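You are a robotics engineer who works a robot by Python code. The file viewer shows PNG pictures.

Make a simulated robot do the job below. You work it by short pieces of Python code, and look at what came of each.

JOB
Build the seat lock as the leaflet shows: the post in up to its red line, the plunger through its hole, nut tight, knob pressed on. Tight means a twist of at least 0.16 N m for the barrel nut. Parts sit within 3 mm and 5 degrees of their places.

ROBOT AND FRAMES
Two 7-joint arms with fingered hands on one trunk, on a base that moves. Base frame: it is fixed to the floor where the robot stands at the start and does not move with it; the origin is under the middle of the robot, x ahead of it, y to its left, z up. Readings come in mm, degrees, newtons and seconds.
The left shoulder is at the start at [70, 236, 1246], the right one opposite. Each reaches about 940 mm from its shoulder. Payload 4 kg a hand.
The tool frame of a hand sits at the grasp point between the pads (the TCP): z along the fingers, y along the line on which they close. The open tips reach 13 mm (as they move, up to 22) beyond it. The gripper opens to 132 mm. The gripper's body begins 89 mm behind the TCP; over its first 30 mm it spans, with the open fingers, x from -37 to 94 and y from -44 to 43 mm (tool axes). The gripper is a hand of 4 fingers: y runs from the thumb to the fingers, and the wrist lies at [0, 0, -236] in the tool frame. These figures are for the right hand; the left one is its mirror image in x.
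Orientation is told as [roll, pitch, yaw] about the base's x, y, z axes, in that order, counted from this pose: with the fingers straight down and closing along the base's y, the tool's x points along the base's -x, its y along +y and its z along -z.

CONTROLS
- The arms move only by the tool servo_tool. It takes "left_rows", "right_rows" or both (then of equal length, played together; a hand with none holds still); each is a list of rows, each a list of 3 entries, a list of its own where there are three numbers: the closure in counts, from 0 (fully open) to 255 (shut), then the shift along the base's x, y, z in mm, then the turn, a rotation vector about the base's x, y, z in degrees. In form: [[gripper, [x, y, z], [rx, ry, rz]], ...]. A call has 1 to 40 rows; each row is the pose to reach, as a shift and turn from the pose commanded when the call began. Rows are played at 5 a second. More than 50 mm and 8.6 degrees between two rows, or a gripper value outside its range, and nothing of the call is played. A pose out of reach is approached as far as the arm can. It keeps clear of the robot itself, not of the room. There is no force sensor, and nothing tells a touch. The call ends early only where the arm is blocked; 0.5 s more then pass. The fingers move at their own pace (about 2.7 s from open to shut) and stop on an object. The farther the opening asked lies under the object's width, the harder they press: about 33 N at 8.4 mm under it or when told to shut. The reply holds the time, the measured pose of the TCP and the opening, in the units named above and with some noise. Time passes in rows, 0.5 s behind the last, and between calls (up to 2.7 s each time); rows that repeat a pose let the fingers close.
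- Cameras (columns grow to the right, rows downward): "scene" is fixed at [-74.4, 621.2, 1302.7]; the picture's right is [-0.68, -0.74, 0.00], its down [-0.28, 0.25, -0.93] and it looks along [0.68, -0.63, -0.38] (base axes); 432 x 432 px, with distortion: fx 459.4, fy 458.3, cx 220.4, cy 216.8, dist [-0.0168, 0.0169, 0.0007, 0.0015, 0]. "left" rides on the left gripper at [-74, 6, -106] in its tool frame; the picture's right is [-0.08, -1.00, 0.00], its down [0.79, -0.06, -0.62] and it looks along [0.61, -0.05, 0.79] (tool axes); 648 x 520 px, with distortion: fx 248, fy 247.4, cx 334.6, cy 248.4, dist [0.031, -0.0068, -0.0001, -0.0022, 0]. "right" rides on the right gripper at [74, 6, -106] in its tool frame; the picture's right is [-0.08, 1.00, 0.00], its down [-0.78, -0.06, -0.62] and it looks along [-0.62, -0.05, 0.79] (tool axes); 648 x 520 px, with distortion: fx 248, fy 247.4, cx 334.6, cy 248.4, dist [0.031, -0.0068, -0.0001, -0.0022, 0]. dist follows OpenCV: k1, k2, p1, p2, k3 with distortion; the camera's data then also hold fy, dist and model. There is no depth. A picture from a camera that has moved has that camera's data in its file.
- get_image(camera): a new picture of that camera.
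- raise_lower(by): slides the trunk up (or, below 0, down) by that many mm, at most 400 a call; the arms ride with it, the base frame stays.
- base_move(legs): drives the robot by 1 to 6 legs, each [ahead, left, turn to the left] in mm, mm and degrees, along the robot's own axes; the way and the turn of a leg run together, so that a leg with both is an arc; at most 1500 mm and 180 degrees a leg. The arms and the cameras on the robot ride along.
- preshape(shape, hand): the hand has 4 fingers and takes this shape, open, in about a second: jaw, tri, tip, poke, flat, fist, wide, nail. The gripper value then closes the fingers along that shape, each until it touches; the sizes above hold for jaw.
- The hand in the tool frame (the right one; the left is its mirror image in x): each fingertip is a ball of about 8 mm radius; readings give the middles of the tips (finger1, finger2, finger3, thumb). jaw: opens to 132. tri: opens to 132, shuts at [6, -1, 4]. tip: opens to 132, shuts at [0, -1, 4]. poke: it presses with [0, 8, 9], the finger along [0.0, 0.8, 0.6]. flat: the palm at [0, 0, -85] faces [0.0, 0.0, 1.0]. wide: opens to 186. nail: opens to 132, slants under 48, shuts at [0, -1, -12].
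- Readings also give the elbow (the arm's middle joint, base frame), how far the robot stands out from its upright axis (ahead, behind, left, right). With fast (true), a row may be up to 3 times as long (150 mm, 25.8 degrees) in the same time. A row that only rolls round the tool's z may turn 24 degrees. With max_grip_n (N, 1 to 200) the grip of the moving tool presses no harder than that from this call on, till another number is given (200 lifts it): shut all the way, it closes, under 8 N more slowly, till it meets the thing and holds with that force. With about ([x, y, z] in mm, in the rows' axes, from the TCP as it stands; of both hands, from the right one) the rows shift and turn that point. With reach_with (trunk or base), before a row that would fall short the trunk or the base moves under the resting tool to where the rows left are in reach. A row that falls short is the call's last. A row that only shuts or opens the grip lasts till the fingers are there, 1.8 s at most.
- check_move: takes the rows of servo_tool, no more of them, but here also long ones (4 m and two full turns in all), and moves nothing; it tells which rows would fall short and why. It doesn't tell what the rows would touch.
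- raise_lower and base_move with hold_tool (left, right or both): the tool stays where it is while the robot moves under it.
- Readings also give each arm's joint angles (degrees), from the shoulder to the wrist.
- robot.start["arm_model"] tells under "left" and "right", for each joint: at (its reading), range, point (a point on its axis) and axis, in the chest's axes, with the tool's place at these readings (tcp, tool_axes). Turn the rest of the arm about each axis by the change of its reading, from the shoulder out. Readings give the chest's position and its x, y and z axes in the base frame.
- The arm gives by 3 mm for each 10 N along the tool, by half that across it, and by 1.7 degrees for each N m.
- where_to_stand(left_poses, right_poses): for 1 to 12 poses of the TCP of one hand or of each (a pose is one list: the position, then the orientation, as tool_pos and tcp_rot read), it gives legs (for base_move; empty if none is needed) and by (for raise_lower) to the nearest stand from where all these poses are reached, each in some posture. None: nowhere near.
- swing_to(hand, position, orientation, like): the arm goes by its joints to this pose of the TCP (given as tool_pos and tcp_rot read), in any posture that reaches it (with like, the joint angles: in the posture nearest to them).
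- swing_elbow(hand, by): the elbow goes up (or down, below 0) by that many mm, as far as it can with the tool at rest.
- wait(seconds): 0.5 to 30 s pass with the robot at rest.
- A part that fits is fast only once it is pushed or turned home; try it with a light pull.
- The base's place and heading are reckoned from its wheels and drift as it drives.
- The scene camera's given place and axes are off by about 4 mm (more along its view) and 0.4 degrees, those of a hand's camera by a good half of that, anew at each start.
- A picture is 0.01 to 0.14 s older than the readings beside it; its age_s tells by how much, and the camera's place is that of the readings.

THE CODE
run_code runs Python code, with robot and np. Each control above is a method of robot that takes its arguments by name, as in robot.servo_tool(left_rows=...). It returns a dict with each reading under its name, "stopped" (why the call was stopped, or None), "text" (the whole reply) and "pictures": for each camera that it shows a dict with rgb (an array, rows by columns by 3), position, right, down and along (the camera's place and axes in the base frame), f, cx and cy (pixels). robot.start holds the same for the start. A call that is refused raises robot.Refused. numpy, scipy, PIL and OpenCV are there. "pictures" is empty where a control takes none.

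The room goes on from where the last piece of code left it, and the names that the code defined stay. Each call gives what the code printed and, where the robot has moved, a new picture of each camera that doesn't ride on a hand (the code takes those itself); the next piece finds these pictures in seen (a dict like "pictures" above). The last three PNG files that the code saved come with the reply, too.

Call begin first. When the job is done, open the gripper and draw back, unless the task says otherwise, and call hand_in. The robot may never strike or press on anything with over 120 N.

Request:
begin()

```text
The code runs in /workdir/runs/start0.
time_s: 0.0
left_tool_pos: [509.3, 190.3, 1161.5]
left_tcp_rot: [0.0, 0.1, 0.0]
left_opening: 131.9
left_shape: jaw
left_fingertips: [[-22.8, 73.9, 4.6], [0.4, 73.9, 5.2], [23.1, 74.5, 4.3], [-0.6, -75.8, 4.2]]
left_joint angles: [137.4, 31.3, -117.0, 100.8, -83.7, 38.5, -118.1]
left_elbow: [290.6, 391.9, 1463.6]
right_tool_pos: [447.2, -187.4, 1129.8]
right_tcp_rot: [0.0, 0.1, 0.0]
right_opening: 132.0
right_shape: jaw
right_fingertips: [[23.6, 74.3, 5.0], [0.3, 74.3, 4.9], [-21.6, 74.2, 5.7], [0.3, -74.7, 3.9]]
right_joint angles: [134.5, 39.0, -109.4, 117.2, -83.7, 34.4, 74.3]
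right_elbow: [283.5, -430.6, 1438.8]
trunk travel left (down, up): [-725.0, 215.0]
robot x, y, heading: [1.1, -0.5, -0.2]
stands out: [609.0, 288.0, 471.0, 506.0]
chest position: [4.1, 0.2, 1245.2]
chest axes: [[1.0, 0.0, -0.0033], [0.0, 1.0, 0.0001], [0.0033, -0.0001, 1.0]]
at 0 s; pictures: scene
```

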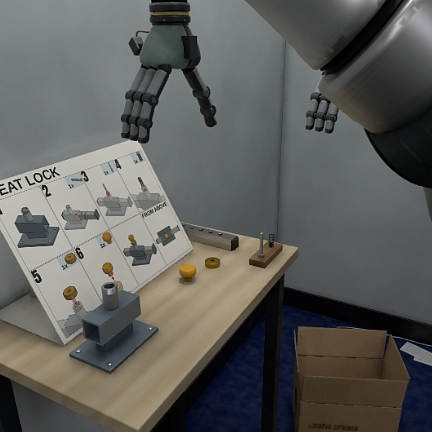

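```python
from PIL import Image
import cv2, json
print(robot.start.keys())
print(robot.start['arm_model'])
def save(p,name,scale=1,crop=None):
    im=Image.fromarray(p['rgb'] if isinstance(p,dict) else p)
    if crop: im=im.crop(crop)
    if scale!=1: im=im.resize((int(im.width*scale),int(im.height*scale)),Image.LANCZOS)
    im.save(name)
r=robot.get_image(camera='left'); print(r.keys()); L=r['pictures']['left']
r=robot.get_image(camera='right'); R=r['pictures']['right']
print({k:v for k,v in L.items() if k!='rgb'})
S=robot.start['pictures']['scene']
print({k:v for k,v in S.items() if k!='rgb'})
save(L,'l.png',2); save(R,'r.png',2); save(S,'s.png',3)
```

```text
dict_keys(['stopped', 'text', 'time_s', 'left_tool_pos', 'left_tcp_rot', 'left_opening', 'left_shape', 'left_fingertips', 'left_joint angles', 'left_elbow', 'right_tool_pos', 'right_tcp_rot', 'right_opening', 'right_shape', 'right_fingertips', 'right_joint angles', 'right_elbow', 'trunk travel left (down, up)', 'robot x, y, heading', 'stands out', 'chest position', 'chest axes', 'pictures', 'arm_model'])
{'left': {'at': [137.42, 31.34, -117.0, 100.81, -83.72, 38.5, -118.06], 'range': [[-66.0, 170.0], [-23.0, 147.0], [-147.0, 147.0], [2.0, 144.0], [-84.0, 84.0], [-115.0, 115.0], [-172.0, 172.0]], 'point': [[65.8, 162.3, 0.5], [65.8, 235.6, 0.5], [125.8, 289.8, 66.2], [286.2, 392.4, 220.7], [455.8, 167.2, 217.2], [499.2, 190.2, 156.1], [499.5, 190.2, 101.1]], 'axis': [[0.0, -1.0, 0.0001], [-0.7386, 0.0, 0.6742], [-0.5758, -0.5202, -0.6308], [0.4988, 0.3878, -0.7751], [-0.687, -0.3683, -0.6264], [-0.4706, 0.8824, -0.0027], [-0.0057, 0.0, 1.0]], 'slides': [False, False, False, False, False, False, False], 'tcp': [500.6, 190.2, -80.3], 'tool_axes': [[-1.0, -0.0002, -0.0057], [-0.0002, 1.0, 0.0], [0.0057, 0.0, -1.0]]},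 'right': {'at': [134.52, 39.0, -109.42, 117.23, -83.69, 34.38, 74.26], 'range': [[-66.0, 170.0], [-23.0, 147.0], [-147.0, 147.0], [2.0, 144.0], [-84.0, 84.0], [-115.0, 115.0], [-172.0, 172.0]], 'point': [[65.8, -162.2, 0.5], [65.8, -235.4, 0.5], [123.4, -301.0, 57.5], [278.3, -431.0, 196.2], [395.6, -174.7, 189.1], [438.7, -186.8, 124.6], [439.0, -186.8, 69.6]], 'axis': [[0.0, -1.0, 0.0001], [0.7036, 0.0, -0.7106], [0.5523, -0.6292, 0.5469], [-0.5149, 0.2584, 0.8174], [0.7911, -0.2241, 0.5692], [0.2717, 0.9624, 0.0013], [0.0056, -0.0002, -1.0]], 'slides': [False, False, False, False, False, False, False], 'tcp': [440.0, -186.8, -111.8], 'tool_axes': [[-1.0, 0.0006, -0.0056], [0.0006, 1.0, -0.0002], [0.0056, -0.0002, -1.0]]}}
dict_keys(['stopped', 'text', 'taken', 'pictures'])
{'position': array([ 582. ,  194.7, 1267. ]), 'right': array([ 0.0782, -0.997 , -0.0012]), 'down': array([-0.7845, -0.0623,  0.6171]), 'along': array([-0.6153, -0.0472, -0.7869]), 'f': 248.0, 'cx': 334.6, 'cy': 248.4, 'fy': 247.4, 'dist': array([ 0.031 , -0.0068, -0.0001, -0.0022,  0.    ]), 'model': 'radial', 'age_s': 0.037}
{'position': array([ -74.4,  621.2, 1302.7]), 'right': array([-0.6757, -0.7372,  0.    ]), 'down': array([-0.2776,  0.2544, -0.9264]), 'along': array([ 0.6829, -0.626 , -0.3766]), 'f': 459.4, 'cx': 220.4, 'cy': 216.8, 'fy': 458.3, 'dist': array([-0.0168,  0.0169,  0.0007,  0.0015,  0.    ]), 'model': 'radial', 'age_s': 0.078}
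at 0 s; pictures: l.png, r.png, s.png
```

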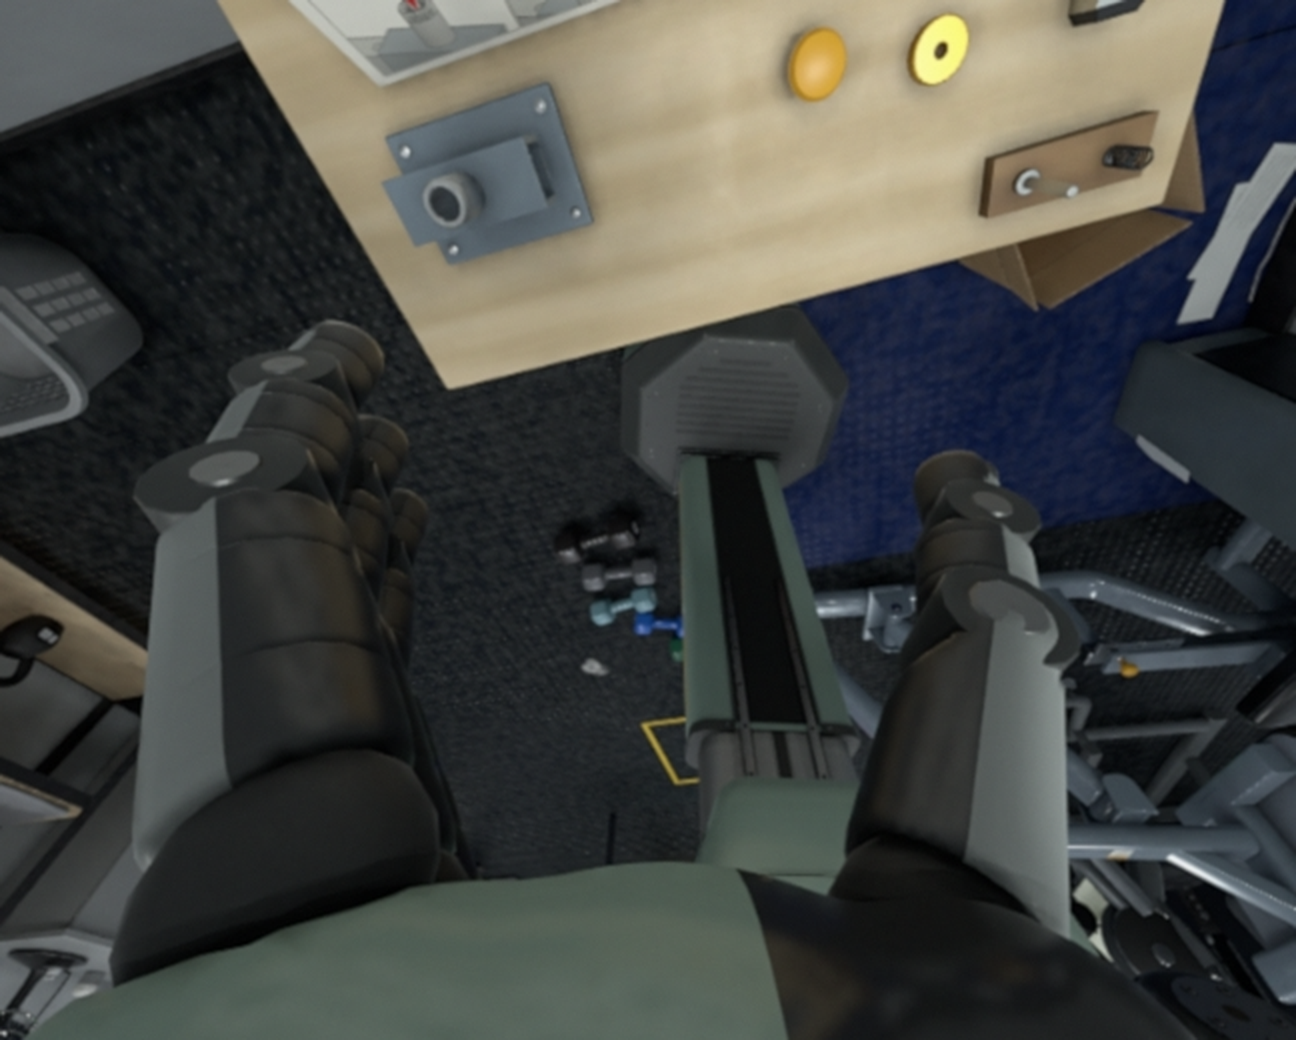

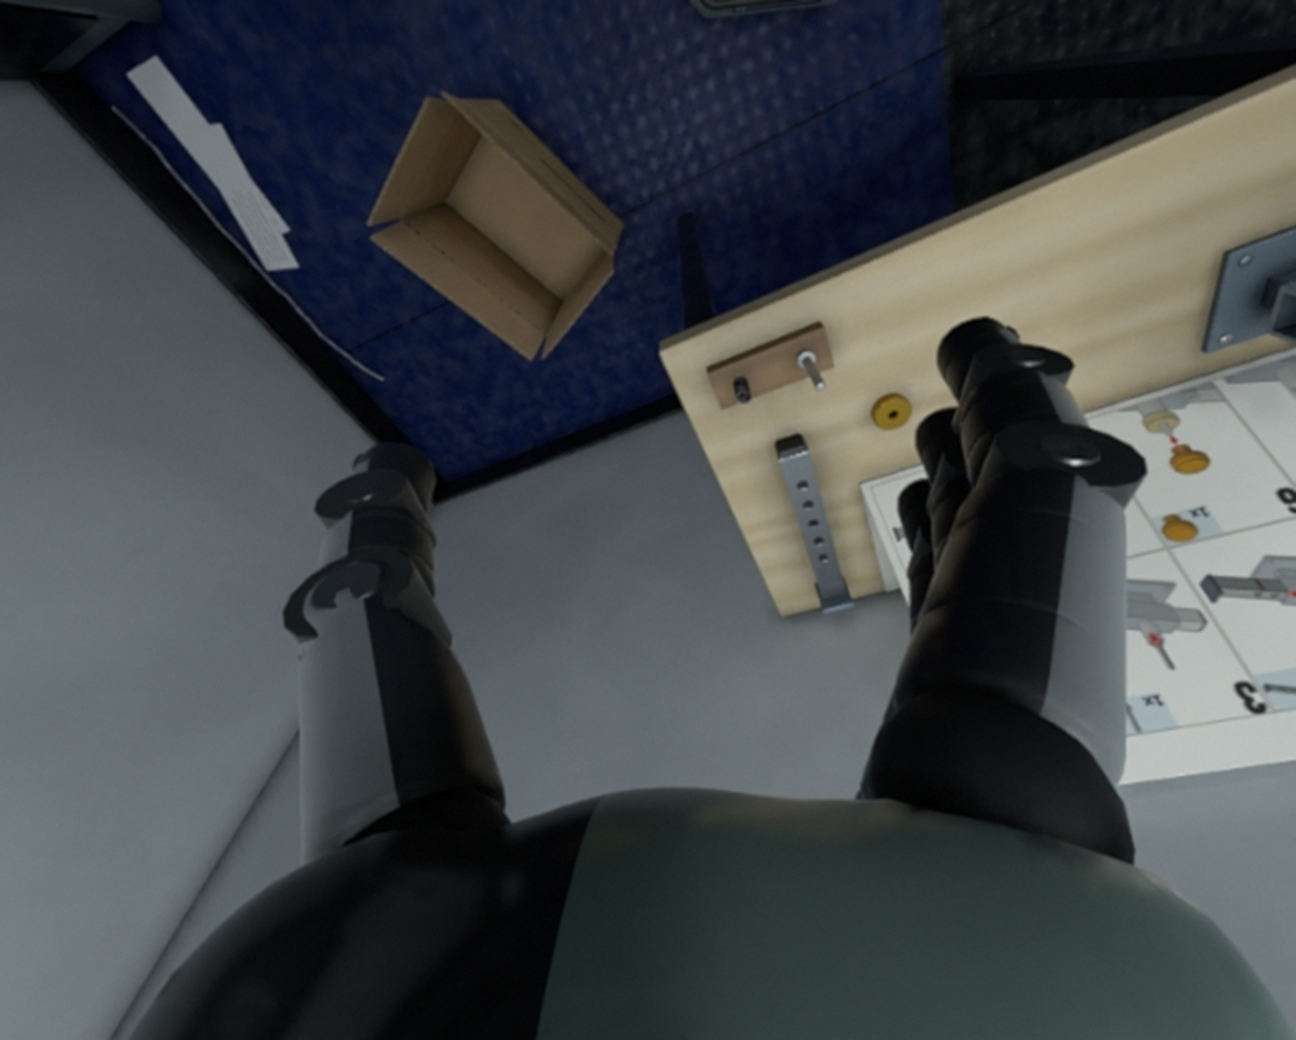

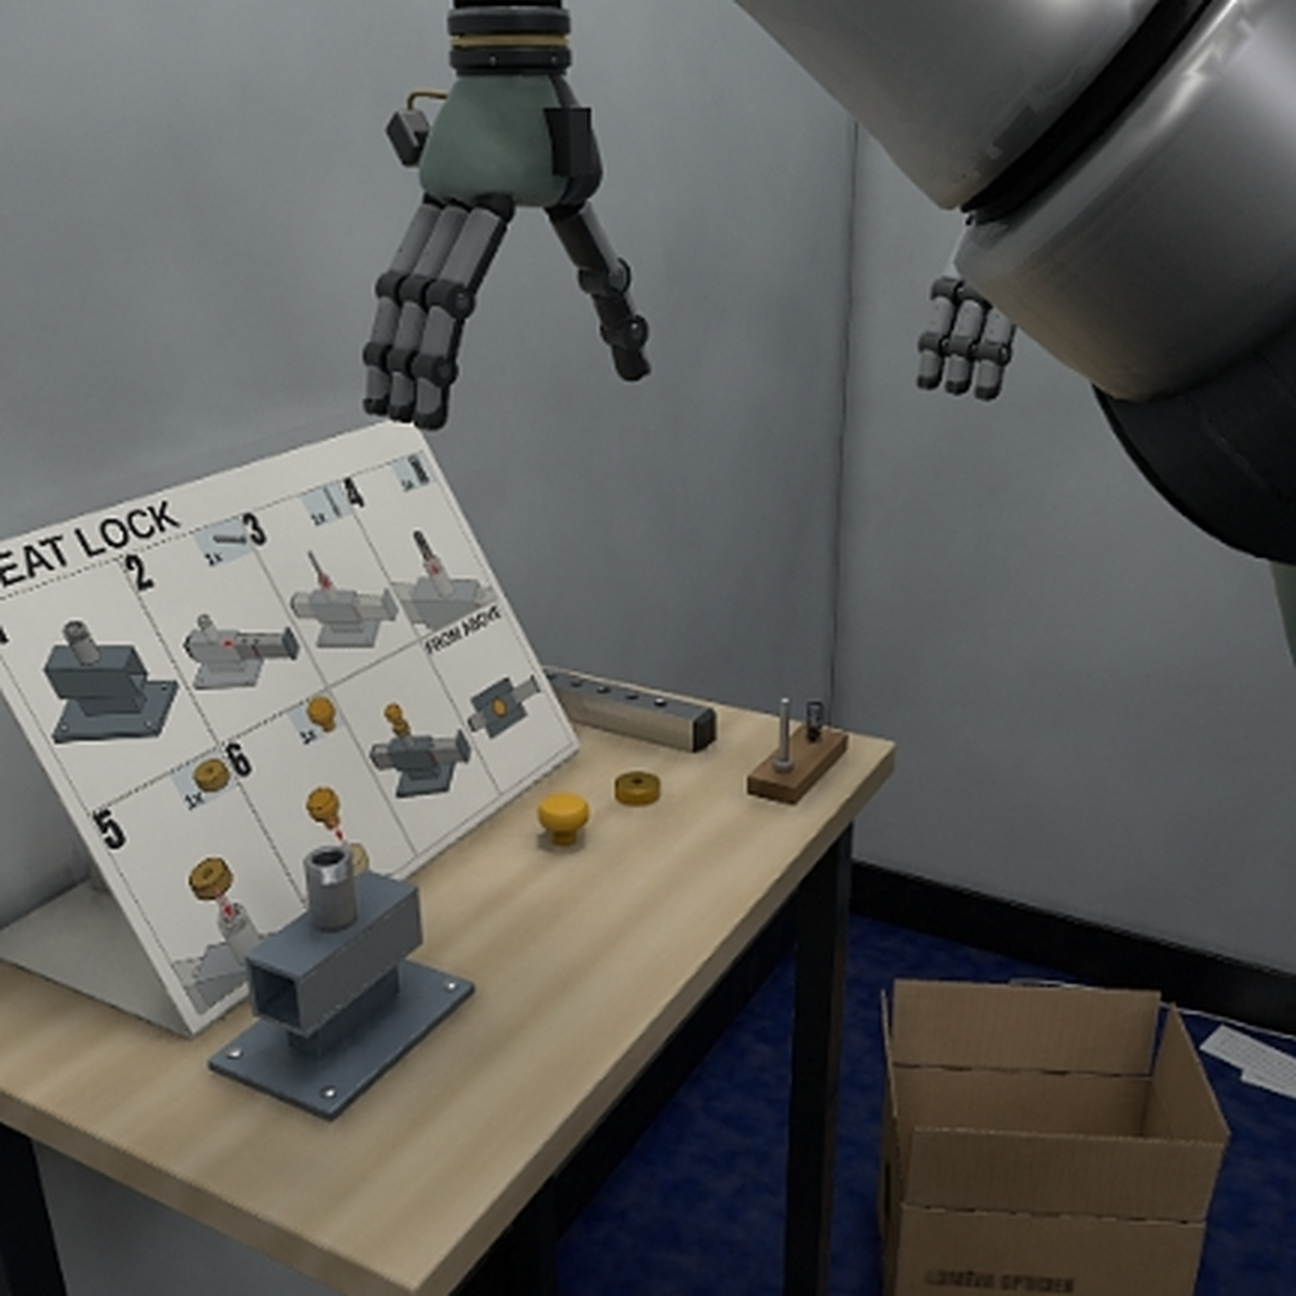

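```python
from scipy.spatial.transform import Rotation as Rot
np.set_printoptions(precision=2,suppress=True,linewidth=160)
def K(p): return np.array([[p['f'],0,p['cx']],[0,p['fy'],p['cy']],[0,0,1.]])
def axes(p):
    M=np.array([p['right'],p['down'],p['along']],float)
    U,_,Vt=np.linalg.svd(M); return U@Vt
def ray(p,u,v):
    q=cv2.undistortPointsIter(np.array([[[u,v]]],float),K(p),np.array(p['dist'],float),None,None,(3,50,1e-9))[0,0]
    d=axes(p).T@np.array([q[0],q[1],1]); return np.array(p['position'],float),d/np.linalg.norm(d)
def proj(p,X):
    X=np.atleast_2d(np.array(X,float)); Y=(X-np.array(p['position']))@axes(p).T
    uv,_=cv2.projectPoints(Y,np.zeros(3),np.zeros(3),K(p),np.array(p['dist'],float)); return uv.reshape(-1,2)
def onz(p,u,v,z):
    o,d=ray(p,u,v); return o+d*(z-o[2])/d[2]
def tri(obs):
    A=np.zeros((3,3));b=np.zeros(3);rs=[]
    for p,u,v in obs:
        o,d=ray(p,u,v);P=np.eye(3)-np.outer(d,d);A+=P;b+=P@o;rs.append((o,P))
    X=np.linalg.solve(A,b); return X,np.array([np.linalg.norm(P@(X-o)) for o,P in rs])
def h(u,v,s): return ((u+.5)/s-.5,(v+.5)/s-.5)
print('nut',tri([(L,*h(940,50,2)),(R,*h(892,414,2)),(S,*h(638,781,3))]))
print('knob',tri([(L,*h(817,62,2)),(S,*h(563,805,3))]))
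print('plunger top',tri([(L,*h(1073,190,2)),(R,*h(821,385,2)),(S,*h(785,700,3))]))
print('plunger collar',tri([(L,*h(1027,182,2)),(R,*h(806,360,2)),(S,*h(785,765,3))]))
print('spring top',tri([(L,*h(1143,157,2)),(R,*h(743,397,2)),(S,*h(815,705,3))]))
print('barrel top',tri([(L,*h(446,202,2)),(S,*h(328,859,3))]))
print('table corner near left',tri([(L,*h(447,388,2)),(S,*h(415,1290,3))]))
print('table corner near right',tri([(R,*h(660,343,2)),(S,*h(895,742,3))]))
print('screw',tri([(L,*h(576,212,2)),(R,*h(1245,261,2)),(S,*h(451,986,3))]))
print('screw',tri([(L,*h(454,250,2)),(S,*h(328,1093,3))]))
print('screw',tri([(L,*h(405,152,2)),(S,*h(235,1053,3))]))
print('leaflet bl',tri([(L,*h(383,84,2)),(S,*h(193,1035,3))]))
print('leaflet br',tri([(R,*h(861,483,2)),(S,*h(579,748,3))]))
save(S,'s.png',5,(0,130,220,360))
```

```text
nut (array([620.47,  11.59, 816.41]), array([5.48, 3.85, 4.88]))
knob (array([606.94,  97.56, 836.86]), array([4.7, 4.7]))
plunger top (array([554.19, -77.85, 878.95]), array([3.97, 3.52, 4.02]))
plunger collar (array([553.9 , -78.31, 825.8 ]), array([4.08, 1.63, 3.62]))
spring top (array([ 573.86, -134.51,  850.61]), array([4.59, 3.37, 4.46]))
barrel top (array([523.29, 321.53, 920.97]), array([3.17, 3.17]))
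table corner near left (array([341.65, 395.1 , 808.04]), array([4.08, 4.08]))
table corner near right (array([ 537.26, -201.44,  811.97]), array([4.74, 4.74]))
screw (array([508.28, 258.74, 812.53]), array([5.33, 3.76, 3.53]))
screw (array([472.56, 361.15, 817.68]), array([2.86, 2.86]))
screw (array([535.6 , 382.68, 818.38]), array([3.43, 3.43]))
leaflet bl (array([572.92, 390.  , 812.98]), array([3.28, 3.28]))
leaflet br (array([703.6 ,  -3.88, 811.7 ]), array([2.82, 2.82]))
at 0 s; pictures: s.png
```

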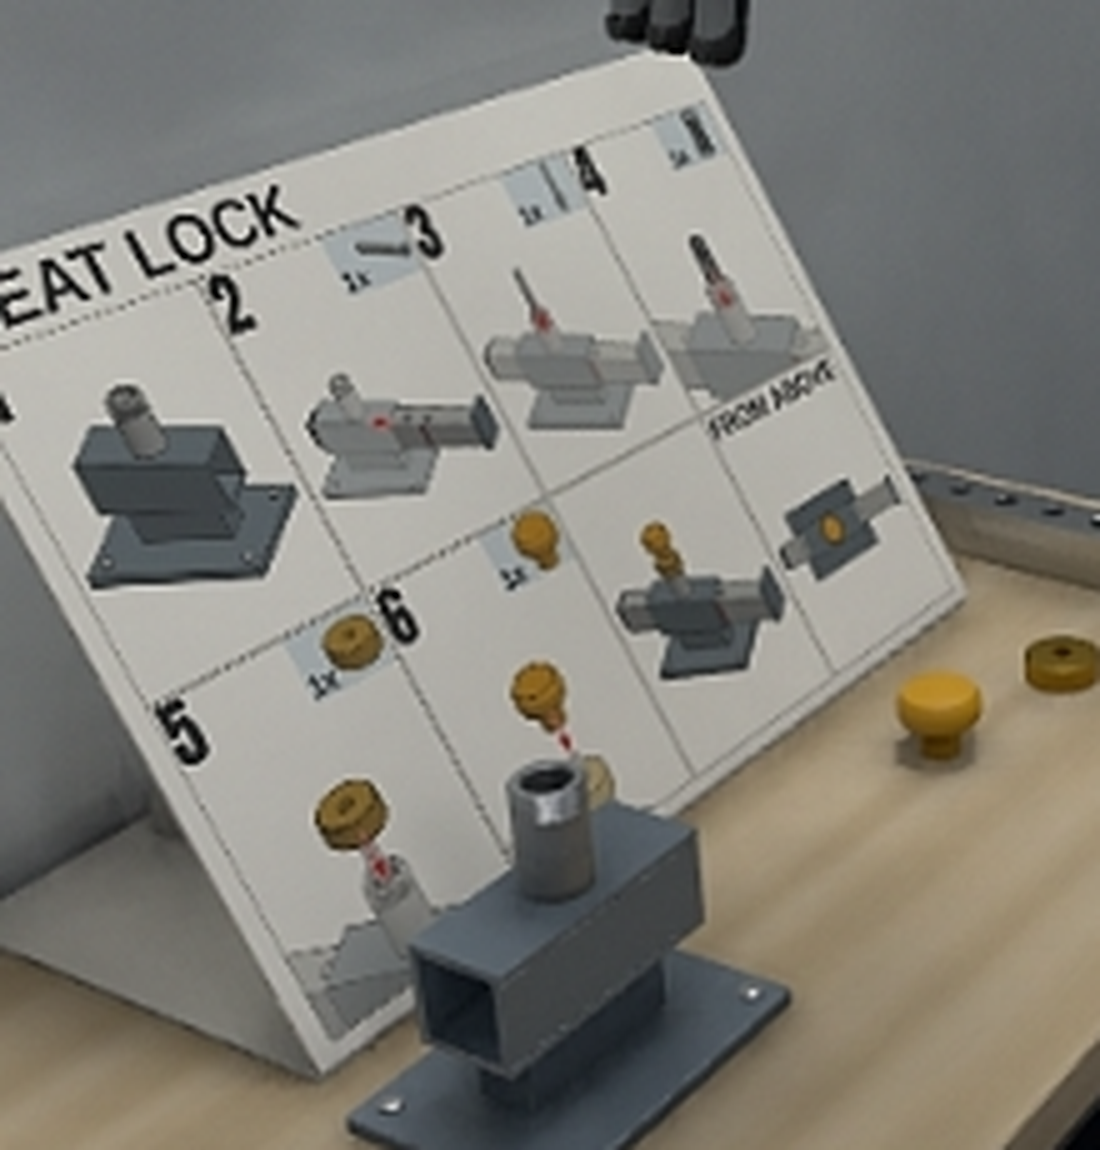

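```python
R0=np.diag([-1.,1,-1])
def RM(rpy): return Rot.from_euler('xyz',rpy,degrees=True).as_matrix()@R0
def RPY(M): return Rot.from_matrix(M@R0.T).as_euler('xyz',degrees=True)
def RV(v): return Rot.from_rotvec(np.array(v,float),degrees=True).as_matrix()
st=robot.start
last=dict(st)
cmd={hn:[np.array(st[hn+'_tool_pos'],float),RM(st[hn+'_tcp_rot'])] for hn in('left','right')}
grip={'left':0,'right':0}
def upd(r):
    for k,v in r.items():
        if k not in('pictures',): last[k]=v
    return r
def meas(hn): return np.array(last[hn+'_tool_pos'],float),RM(last[hn+'_tcp_rot'])
def sync(hn): cmd[hn]=list(meas(hn))
def rep(hn,r=None):
    print(hn,'t',last['time_s'],'pos',np.array(last[hn+'_tool_pos']),'rot',np.array(last[hn+'_tcp_rot']),'open',last[hn+'_opening'],'| err',meas(hn)[0]-cmd[hn][0],'rot err',Rot.from_matrix(meas(hn)[1]@cmd[hn][1].T).as_rotvec(degrees=True),'stopped',last['stopped'])
    print('   joints',last[hn+'_joint angles'],'elbow',last[hn+'_elbow'])
def mkrows(hn,poses):
    p0,M0=cmd[hn]
    return [[int(round(g)),[float(x) for x in (np.array(p)-p0)],[float(x) for x in Rot.from_matrix(M@M0.T).as_rotvec(degrees=True)]] for g,p,M in poses]
def interp(p0,M0,p1,M1,g,step=30,astep=7):
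    rv=Rot.from_matrix(M1@M0.T).as_rotvec(degrees=True)
    n=int(max(1,np.ceil(np.linalg.norm(p1-p0)/step-1e-6),np.ceil(np.linalg.norm(rv)/astep-1e-6)))
    return [(g,p0+(p1-p0)*i/n,RV(rv*i/n)@M0) for i in range(1,n+1)]
def play(hn,poses,**kw):
    for i in range(0,len(poses),40):
        ch=poses[i:i+40]
        r=upd(robot.servo_tool(**{hn+'_rows':mkrows(hn,ch)},**kw))
        grip[hn]=ch[-1][0]
        if r['stopped']:
            print('STOPPED',r['stopped']); sync(hn); return r
        cmd[hn]=[np.array(ch[-1][1],float),ch[-1][2]]
    return r
def go(hn,p=None,M=None,g=None,d=None,step=30,astep=7,hold=0,q=False,**kw):
    p0,M0=cmd[hn]
    p=p0.copy() if p is None else np.array(p,float)
    if d is not None: p=p+np.array(d,float)
    M=M0 if M is None else (np.array(M) if np.ndim(M)==2 else RM(M))
    g=grip[hn] if g is None else g
    ps=interp(p0,M0,p,M,g,step,astep); ps+= [ps[-1]]*hold
    r=play(hn,ps,**kw)
    if not q: rep(hn)
    return r
def chk(hn,p,M):
    M=(np.array(M) if np.ndim(M)==2 else RM(M))
    ps=interp(*cmd[hn],np.array(p,float),M,grip[hn],45,8)
    r=robot.check_move(**{hn+'_rows':mkrows(hn,ps[:40])}); print(r['text']); return r
def pic(cam):
    p=robot.get_image(camera=cam)['pictures'][cam]
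    if cam!='scene': p['tcp']=meas(cam); p['cam']=cam
    return p
chk('left',[560,200,1030],[0,-65,18])
chk('right',[560,100,1030],[0,-20,18])
```

```text
every row is in reach
left fingertips at the last pose, as now bent (base frame): [[548.0, 275.0, 1050.0], [539.0, 272.0, 1029.0], [530.0, 269.0, 1008.0], [585.0, 129.0, 1029.0]]
every row is in reach
right fingertips at the last pose, as now bent (base frame): [[517.0, 165.0, 1019.0], [538.0, 171.0, 1027.0], [558.0, 178.0, 1035.0], [584.0, 30.0, 1028.0]]
at 0 s; pictures: scene
```

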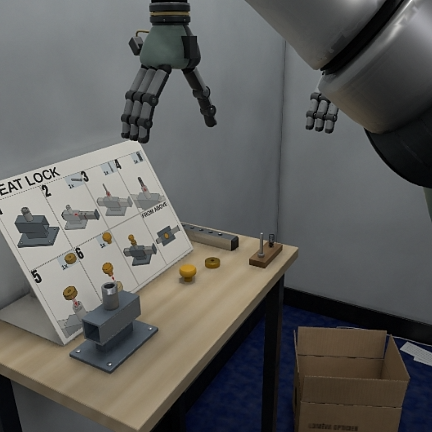

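```python
go('left',[560,200,1030],[0,-60,18])
p1=pic('left'); save(p1,'l.png',2)
```

```text
left t 3.0 pos [ 558.4  197.8 1030.3] rot [ -0.3 -60.1  18.2] open 131.9 | err [-1.6 -2.2  0.3] rot err [-0.11 -0.14 -0.06] stopped None
   joints [127.8, 2.8, -140.7, 134.3, -80.0, -39.4, -30.3] elbow [358.0, 233.6, 1442.2]
at 3 s; pictures: scene, l.png
```

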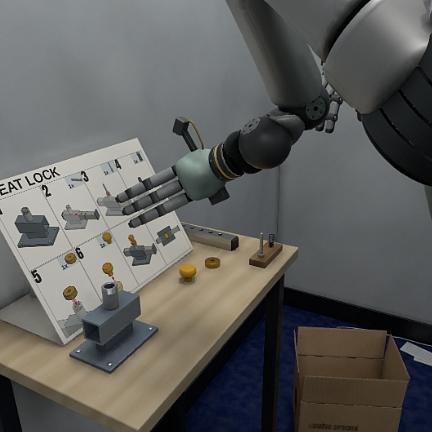

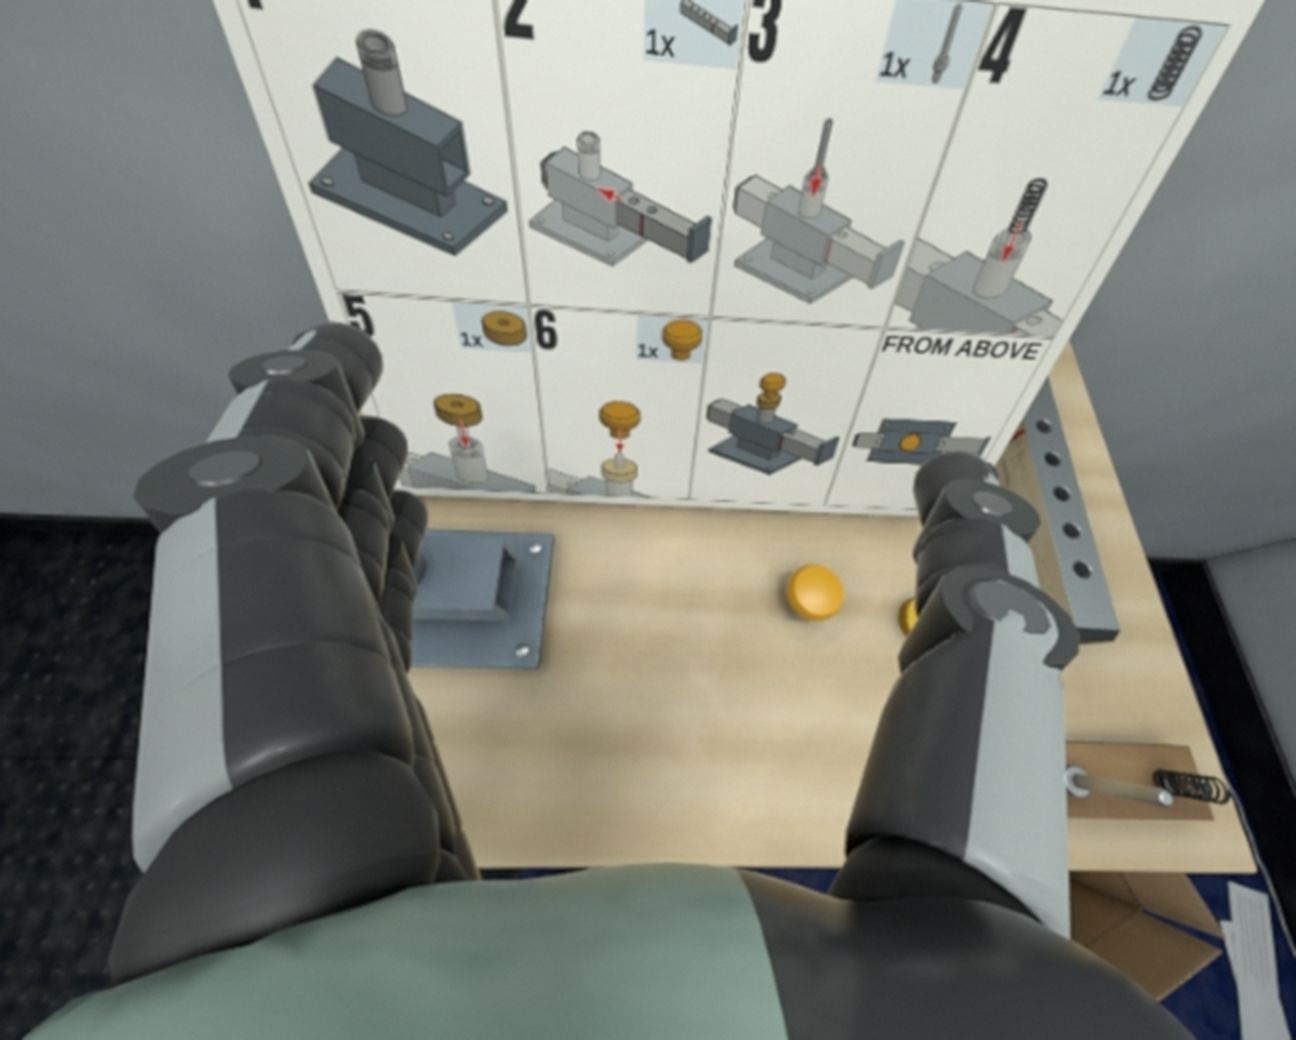

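```python
a=tri([(p1,*h(1228,24,2)),(S,*h(426,447,3))]);print(a)
b=tri([(p1,*h(531,304,2)),(S,*h(222,745,3))]);print(b)
c=tri([(p1,*h(608,194,2)),(S,*h(228,644,3))]);print(c)
d=tri([(p1,*h(909,442,2)),(S,*h(499,707,3))]);print(d)
ang=np.radians(18.3); ex=np.array([np.cos(ang),np.sin(ang),0]); ey=np.array([-np.sin(ang),np.cos(ang),0]); ez=np.array([0,0,1.])
for X in (a[0],b[0],c[0],d[0],np.array([573,390,813.]),np.array([703.6,-3.9,812])): print(X@ex,X@ey,X[2])
print(cmd['left'][0]@ex,cmd['left'][0]@ey)
```

```text
(array([ 780.42,   74.2 , 1058.88]), array([1.07, 1.07]))
(array([664.92, 309.3 , 934.63]), array([1.22, 1.22]))
(array([703.71, 279.56, 981.03]), array([0.27, 0.27]))
(array([705.76,  75.64, 874.13]), array([2.26, 2.26]))
764.2476062369584 -174.59300302315197 1058.8794653115374
728.4121212457021 84.87485776573658 934.6318884127886
755.902680428337 44.46049978616482 981.0340764741213
693.8162782160651 -149.7879228116335 874.1348902698139
666.4778565160989 190.35825901101947 813.0
666.7911954905708 -224.62785138146955 812.0
594.4767586729472 14.04932018663401
at 3 s; pictures: none, as the robot has not moved
```

```python
def T(u,v,z): return ex*u+ey*v+ez*z
def UV(X): X=np.array(X); return np.array([X@ex,X@ey,X[2]])
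go('left',T(635,-10,930),[0,-62,18.3])
p2=pic('left'); save(p2,'l.png',3,(60,0,640,330))
```

```text
left t 4.3 pos [605.1 189.6 929.5] rot [  0.2 -62.   18.3] open 131.9 | err [-0.93 -0.29 -0.5 ] rot err [0.09 0.03 0.18] stopped None
   joints [109.5, -1.3, -146.9, 115.7, -78.9, -49.5, -32.5] elbow [410.0, 209.6, 1338.4]
at 4 s; pictures: scene, l.png
```

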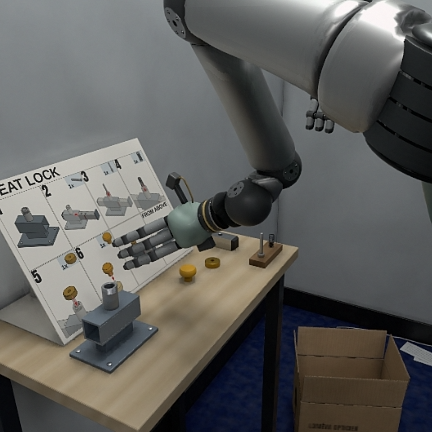

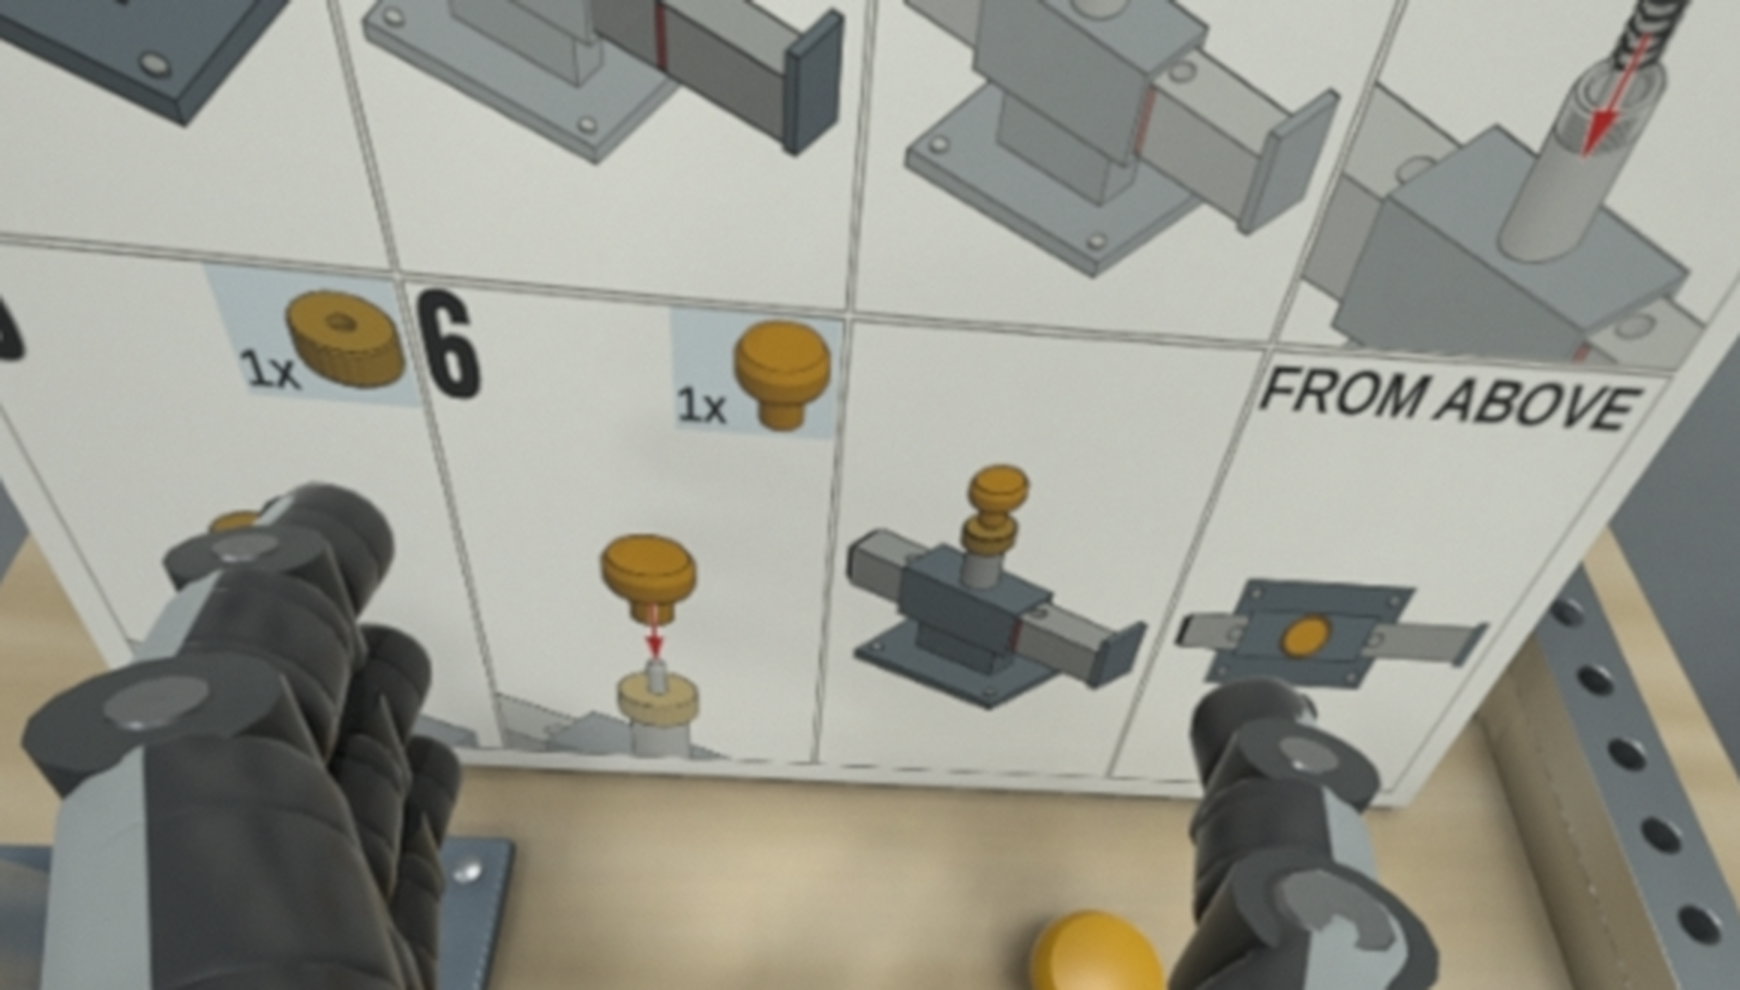

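```python
go('left',T(660,-10,1030),[0,-75,18.3])
p3=pic('left'); save(p3,'l.png',3,(60,0,640,330))
go('left',T(600,130,990),[0,-40,18.3])
p4=pic('left'); save(p4,'l2.png',2)
```

```text
left t 6.0 pos [617.9 193.7 982.5] rot [  0.2 -67.7  18.1] open 131.9 | err [-11.86  -4.04 -47.5 ] rot err [-2.22  6.95 -0.01] stopped None
   joints [113.7, -2.1, -146.4, 117.7, -84.7, -49.4, -27.8] elbow [397.6, 205.9, 1362.8]
left t 7.7 pos [515.  308.6 941.7] rot [ -0.3 -32.9  18.5] open 131.9 | err [-13.84  -3.22 -48.3 ] rot err [-2.47  6.66  0.02] stopped None
   joints [116.4, 54.6, -128.8, 131.5, -67.5, -32.6, -89.8] elbow [276.8, 505.6, 1326.4]
at 8 s; pictures: scene, l.png, l2.png
```

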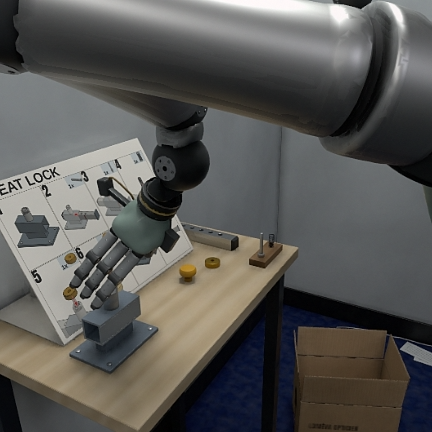

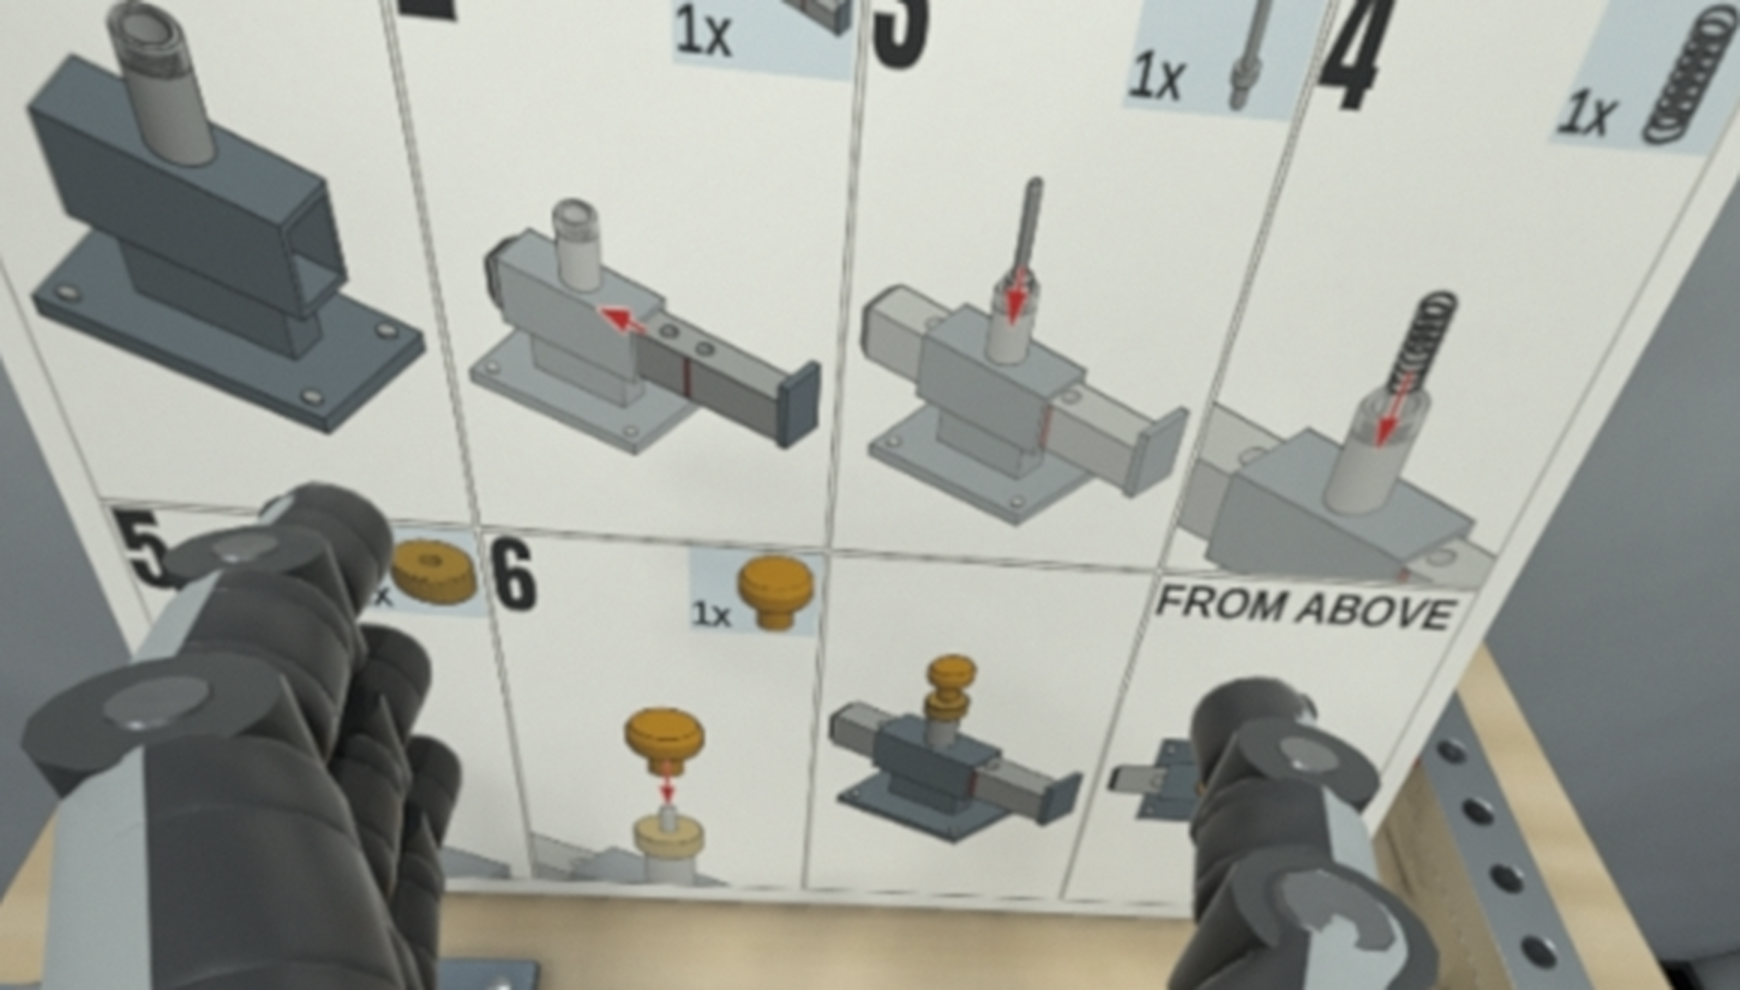

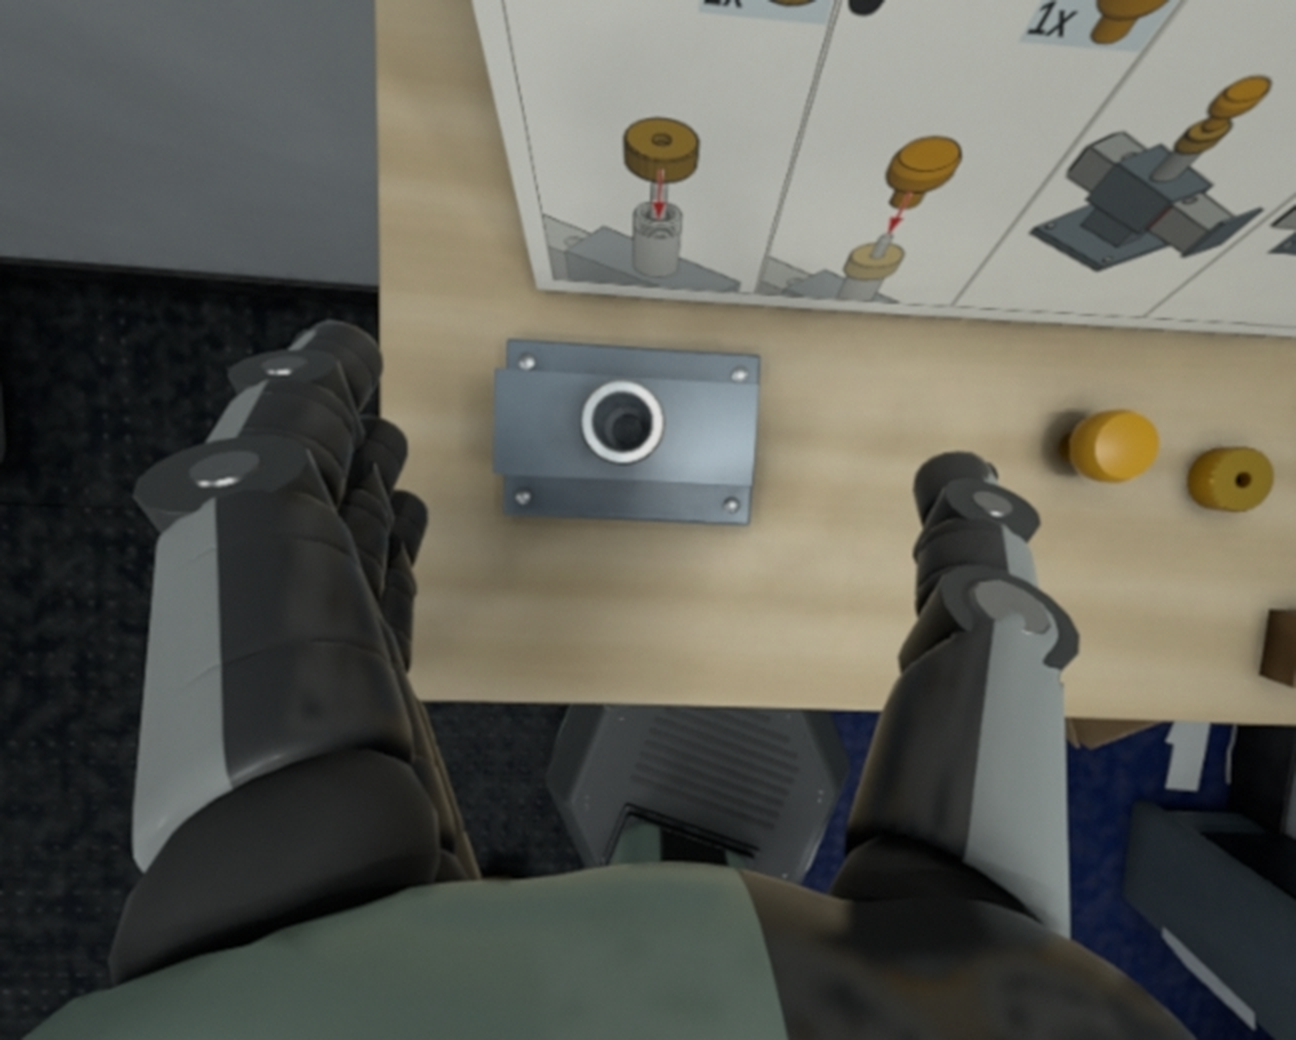

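```python
print(last['text'])
sync('left')
class Short(Exception): pass
def play(hn,poses,tol=8,**kw):
    for i in range(0,len(poses),40):
        ch=poses[i:i+40]
        r=upd(robot.servo_tool(**{hn+'_rows':mkrows(hn,ch)},**kw))
        grip[hn]=ch[-1][0]
        extra=[l for l in r['text'].split('\n') if l.split(':')[0] not in r]
        if extra: print('NOTE',extra)
        cmd[hn]=[np.array(ch[-1][1],float),ch[-1][2]]
        e=np.linalg.norm(meas(hn)[0]-cmd[hn][0]); ea=np.degrees(Rot.from_matrix(meas(hn)[1]@cmd[hn][1].T).magnitude())
        if r['stopped'] or e>tol or ea>3.5:
            rep(hn); sync(hn); raise Short(f'{r["stopped"]} e={e:.1f} ea={ea:.1f}')
    return r
go('left',d=[0,0,50])
p5=pic('left'); save(p5,'l.png',2)
```

```text
time_s: 7.7
left_tool_pos: [515.0, 308.6, 941.7]
left_tcp_rot: [-0.3, -32.9, 18.5]
left_opening: 131.9
left_shape: jaw
left_fingertips: [[-22.8, 73.9, 4.6], [0.4, 73.9, 5.2], [23.1, 74.5, 4.3], [-0.6, -75.8, 4.2]]
left_joint angles: [116.4, 54.6, -128.8, 131.5, -67.5, -32.6, -89.8]
left_elbow: [276.8, 505.6, 1326.4]
right_tool_pos: [446.2, -186.6, 1130.6]
right_tcp_rot: [0.0, 0.1, 0.0]
right_opening: 132.0
right_shape: jaw
right_fingertips: [[23.6, 74.3, 5.0], [0.3, 74.3, 4.9], [-21.6, 74.2, 5.7], [0.3, -74.7, 3.9]]
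right_joint angles: [134.5, 39.0, -109.4, 117.1, -83.8, 34.5, 74.1]
right_elbow: [283.5, -430.6, 1438.8]
left joints allow a turn about the tool's z of: [80.0, -260.0]
trunk travel left (down, up): [-725.0, 215.0]
robot x, y, heading: [1.1, -0.5, -0.2]
stands out: [555.0, 288.0, 584.0, 505.0]
chest position: [2.9, 0.1, 1245.6]
chest axes: [[1.0, 0.0, -0.0028], [0.0, 1.0, -0.0008], [0.0028, 0.0008, 1.0]]
left t 9.3 pos [514.6 308.2 992.9] rot [ -0.2 -32.9  18.5] open 131.9 | err [-0.4 -0.4  1.2] rot err [0.08 0.03 0.05] stopped None
   joints [122.9, 55.7, -125.0, 134.0, -73.8, -25.0, -87.5] elbow [262.2, 509.9, 1349.4]
at 9 s; pictures: scene, l.png
```

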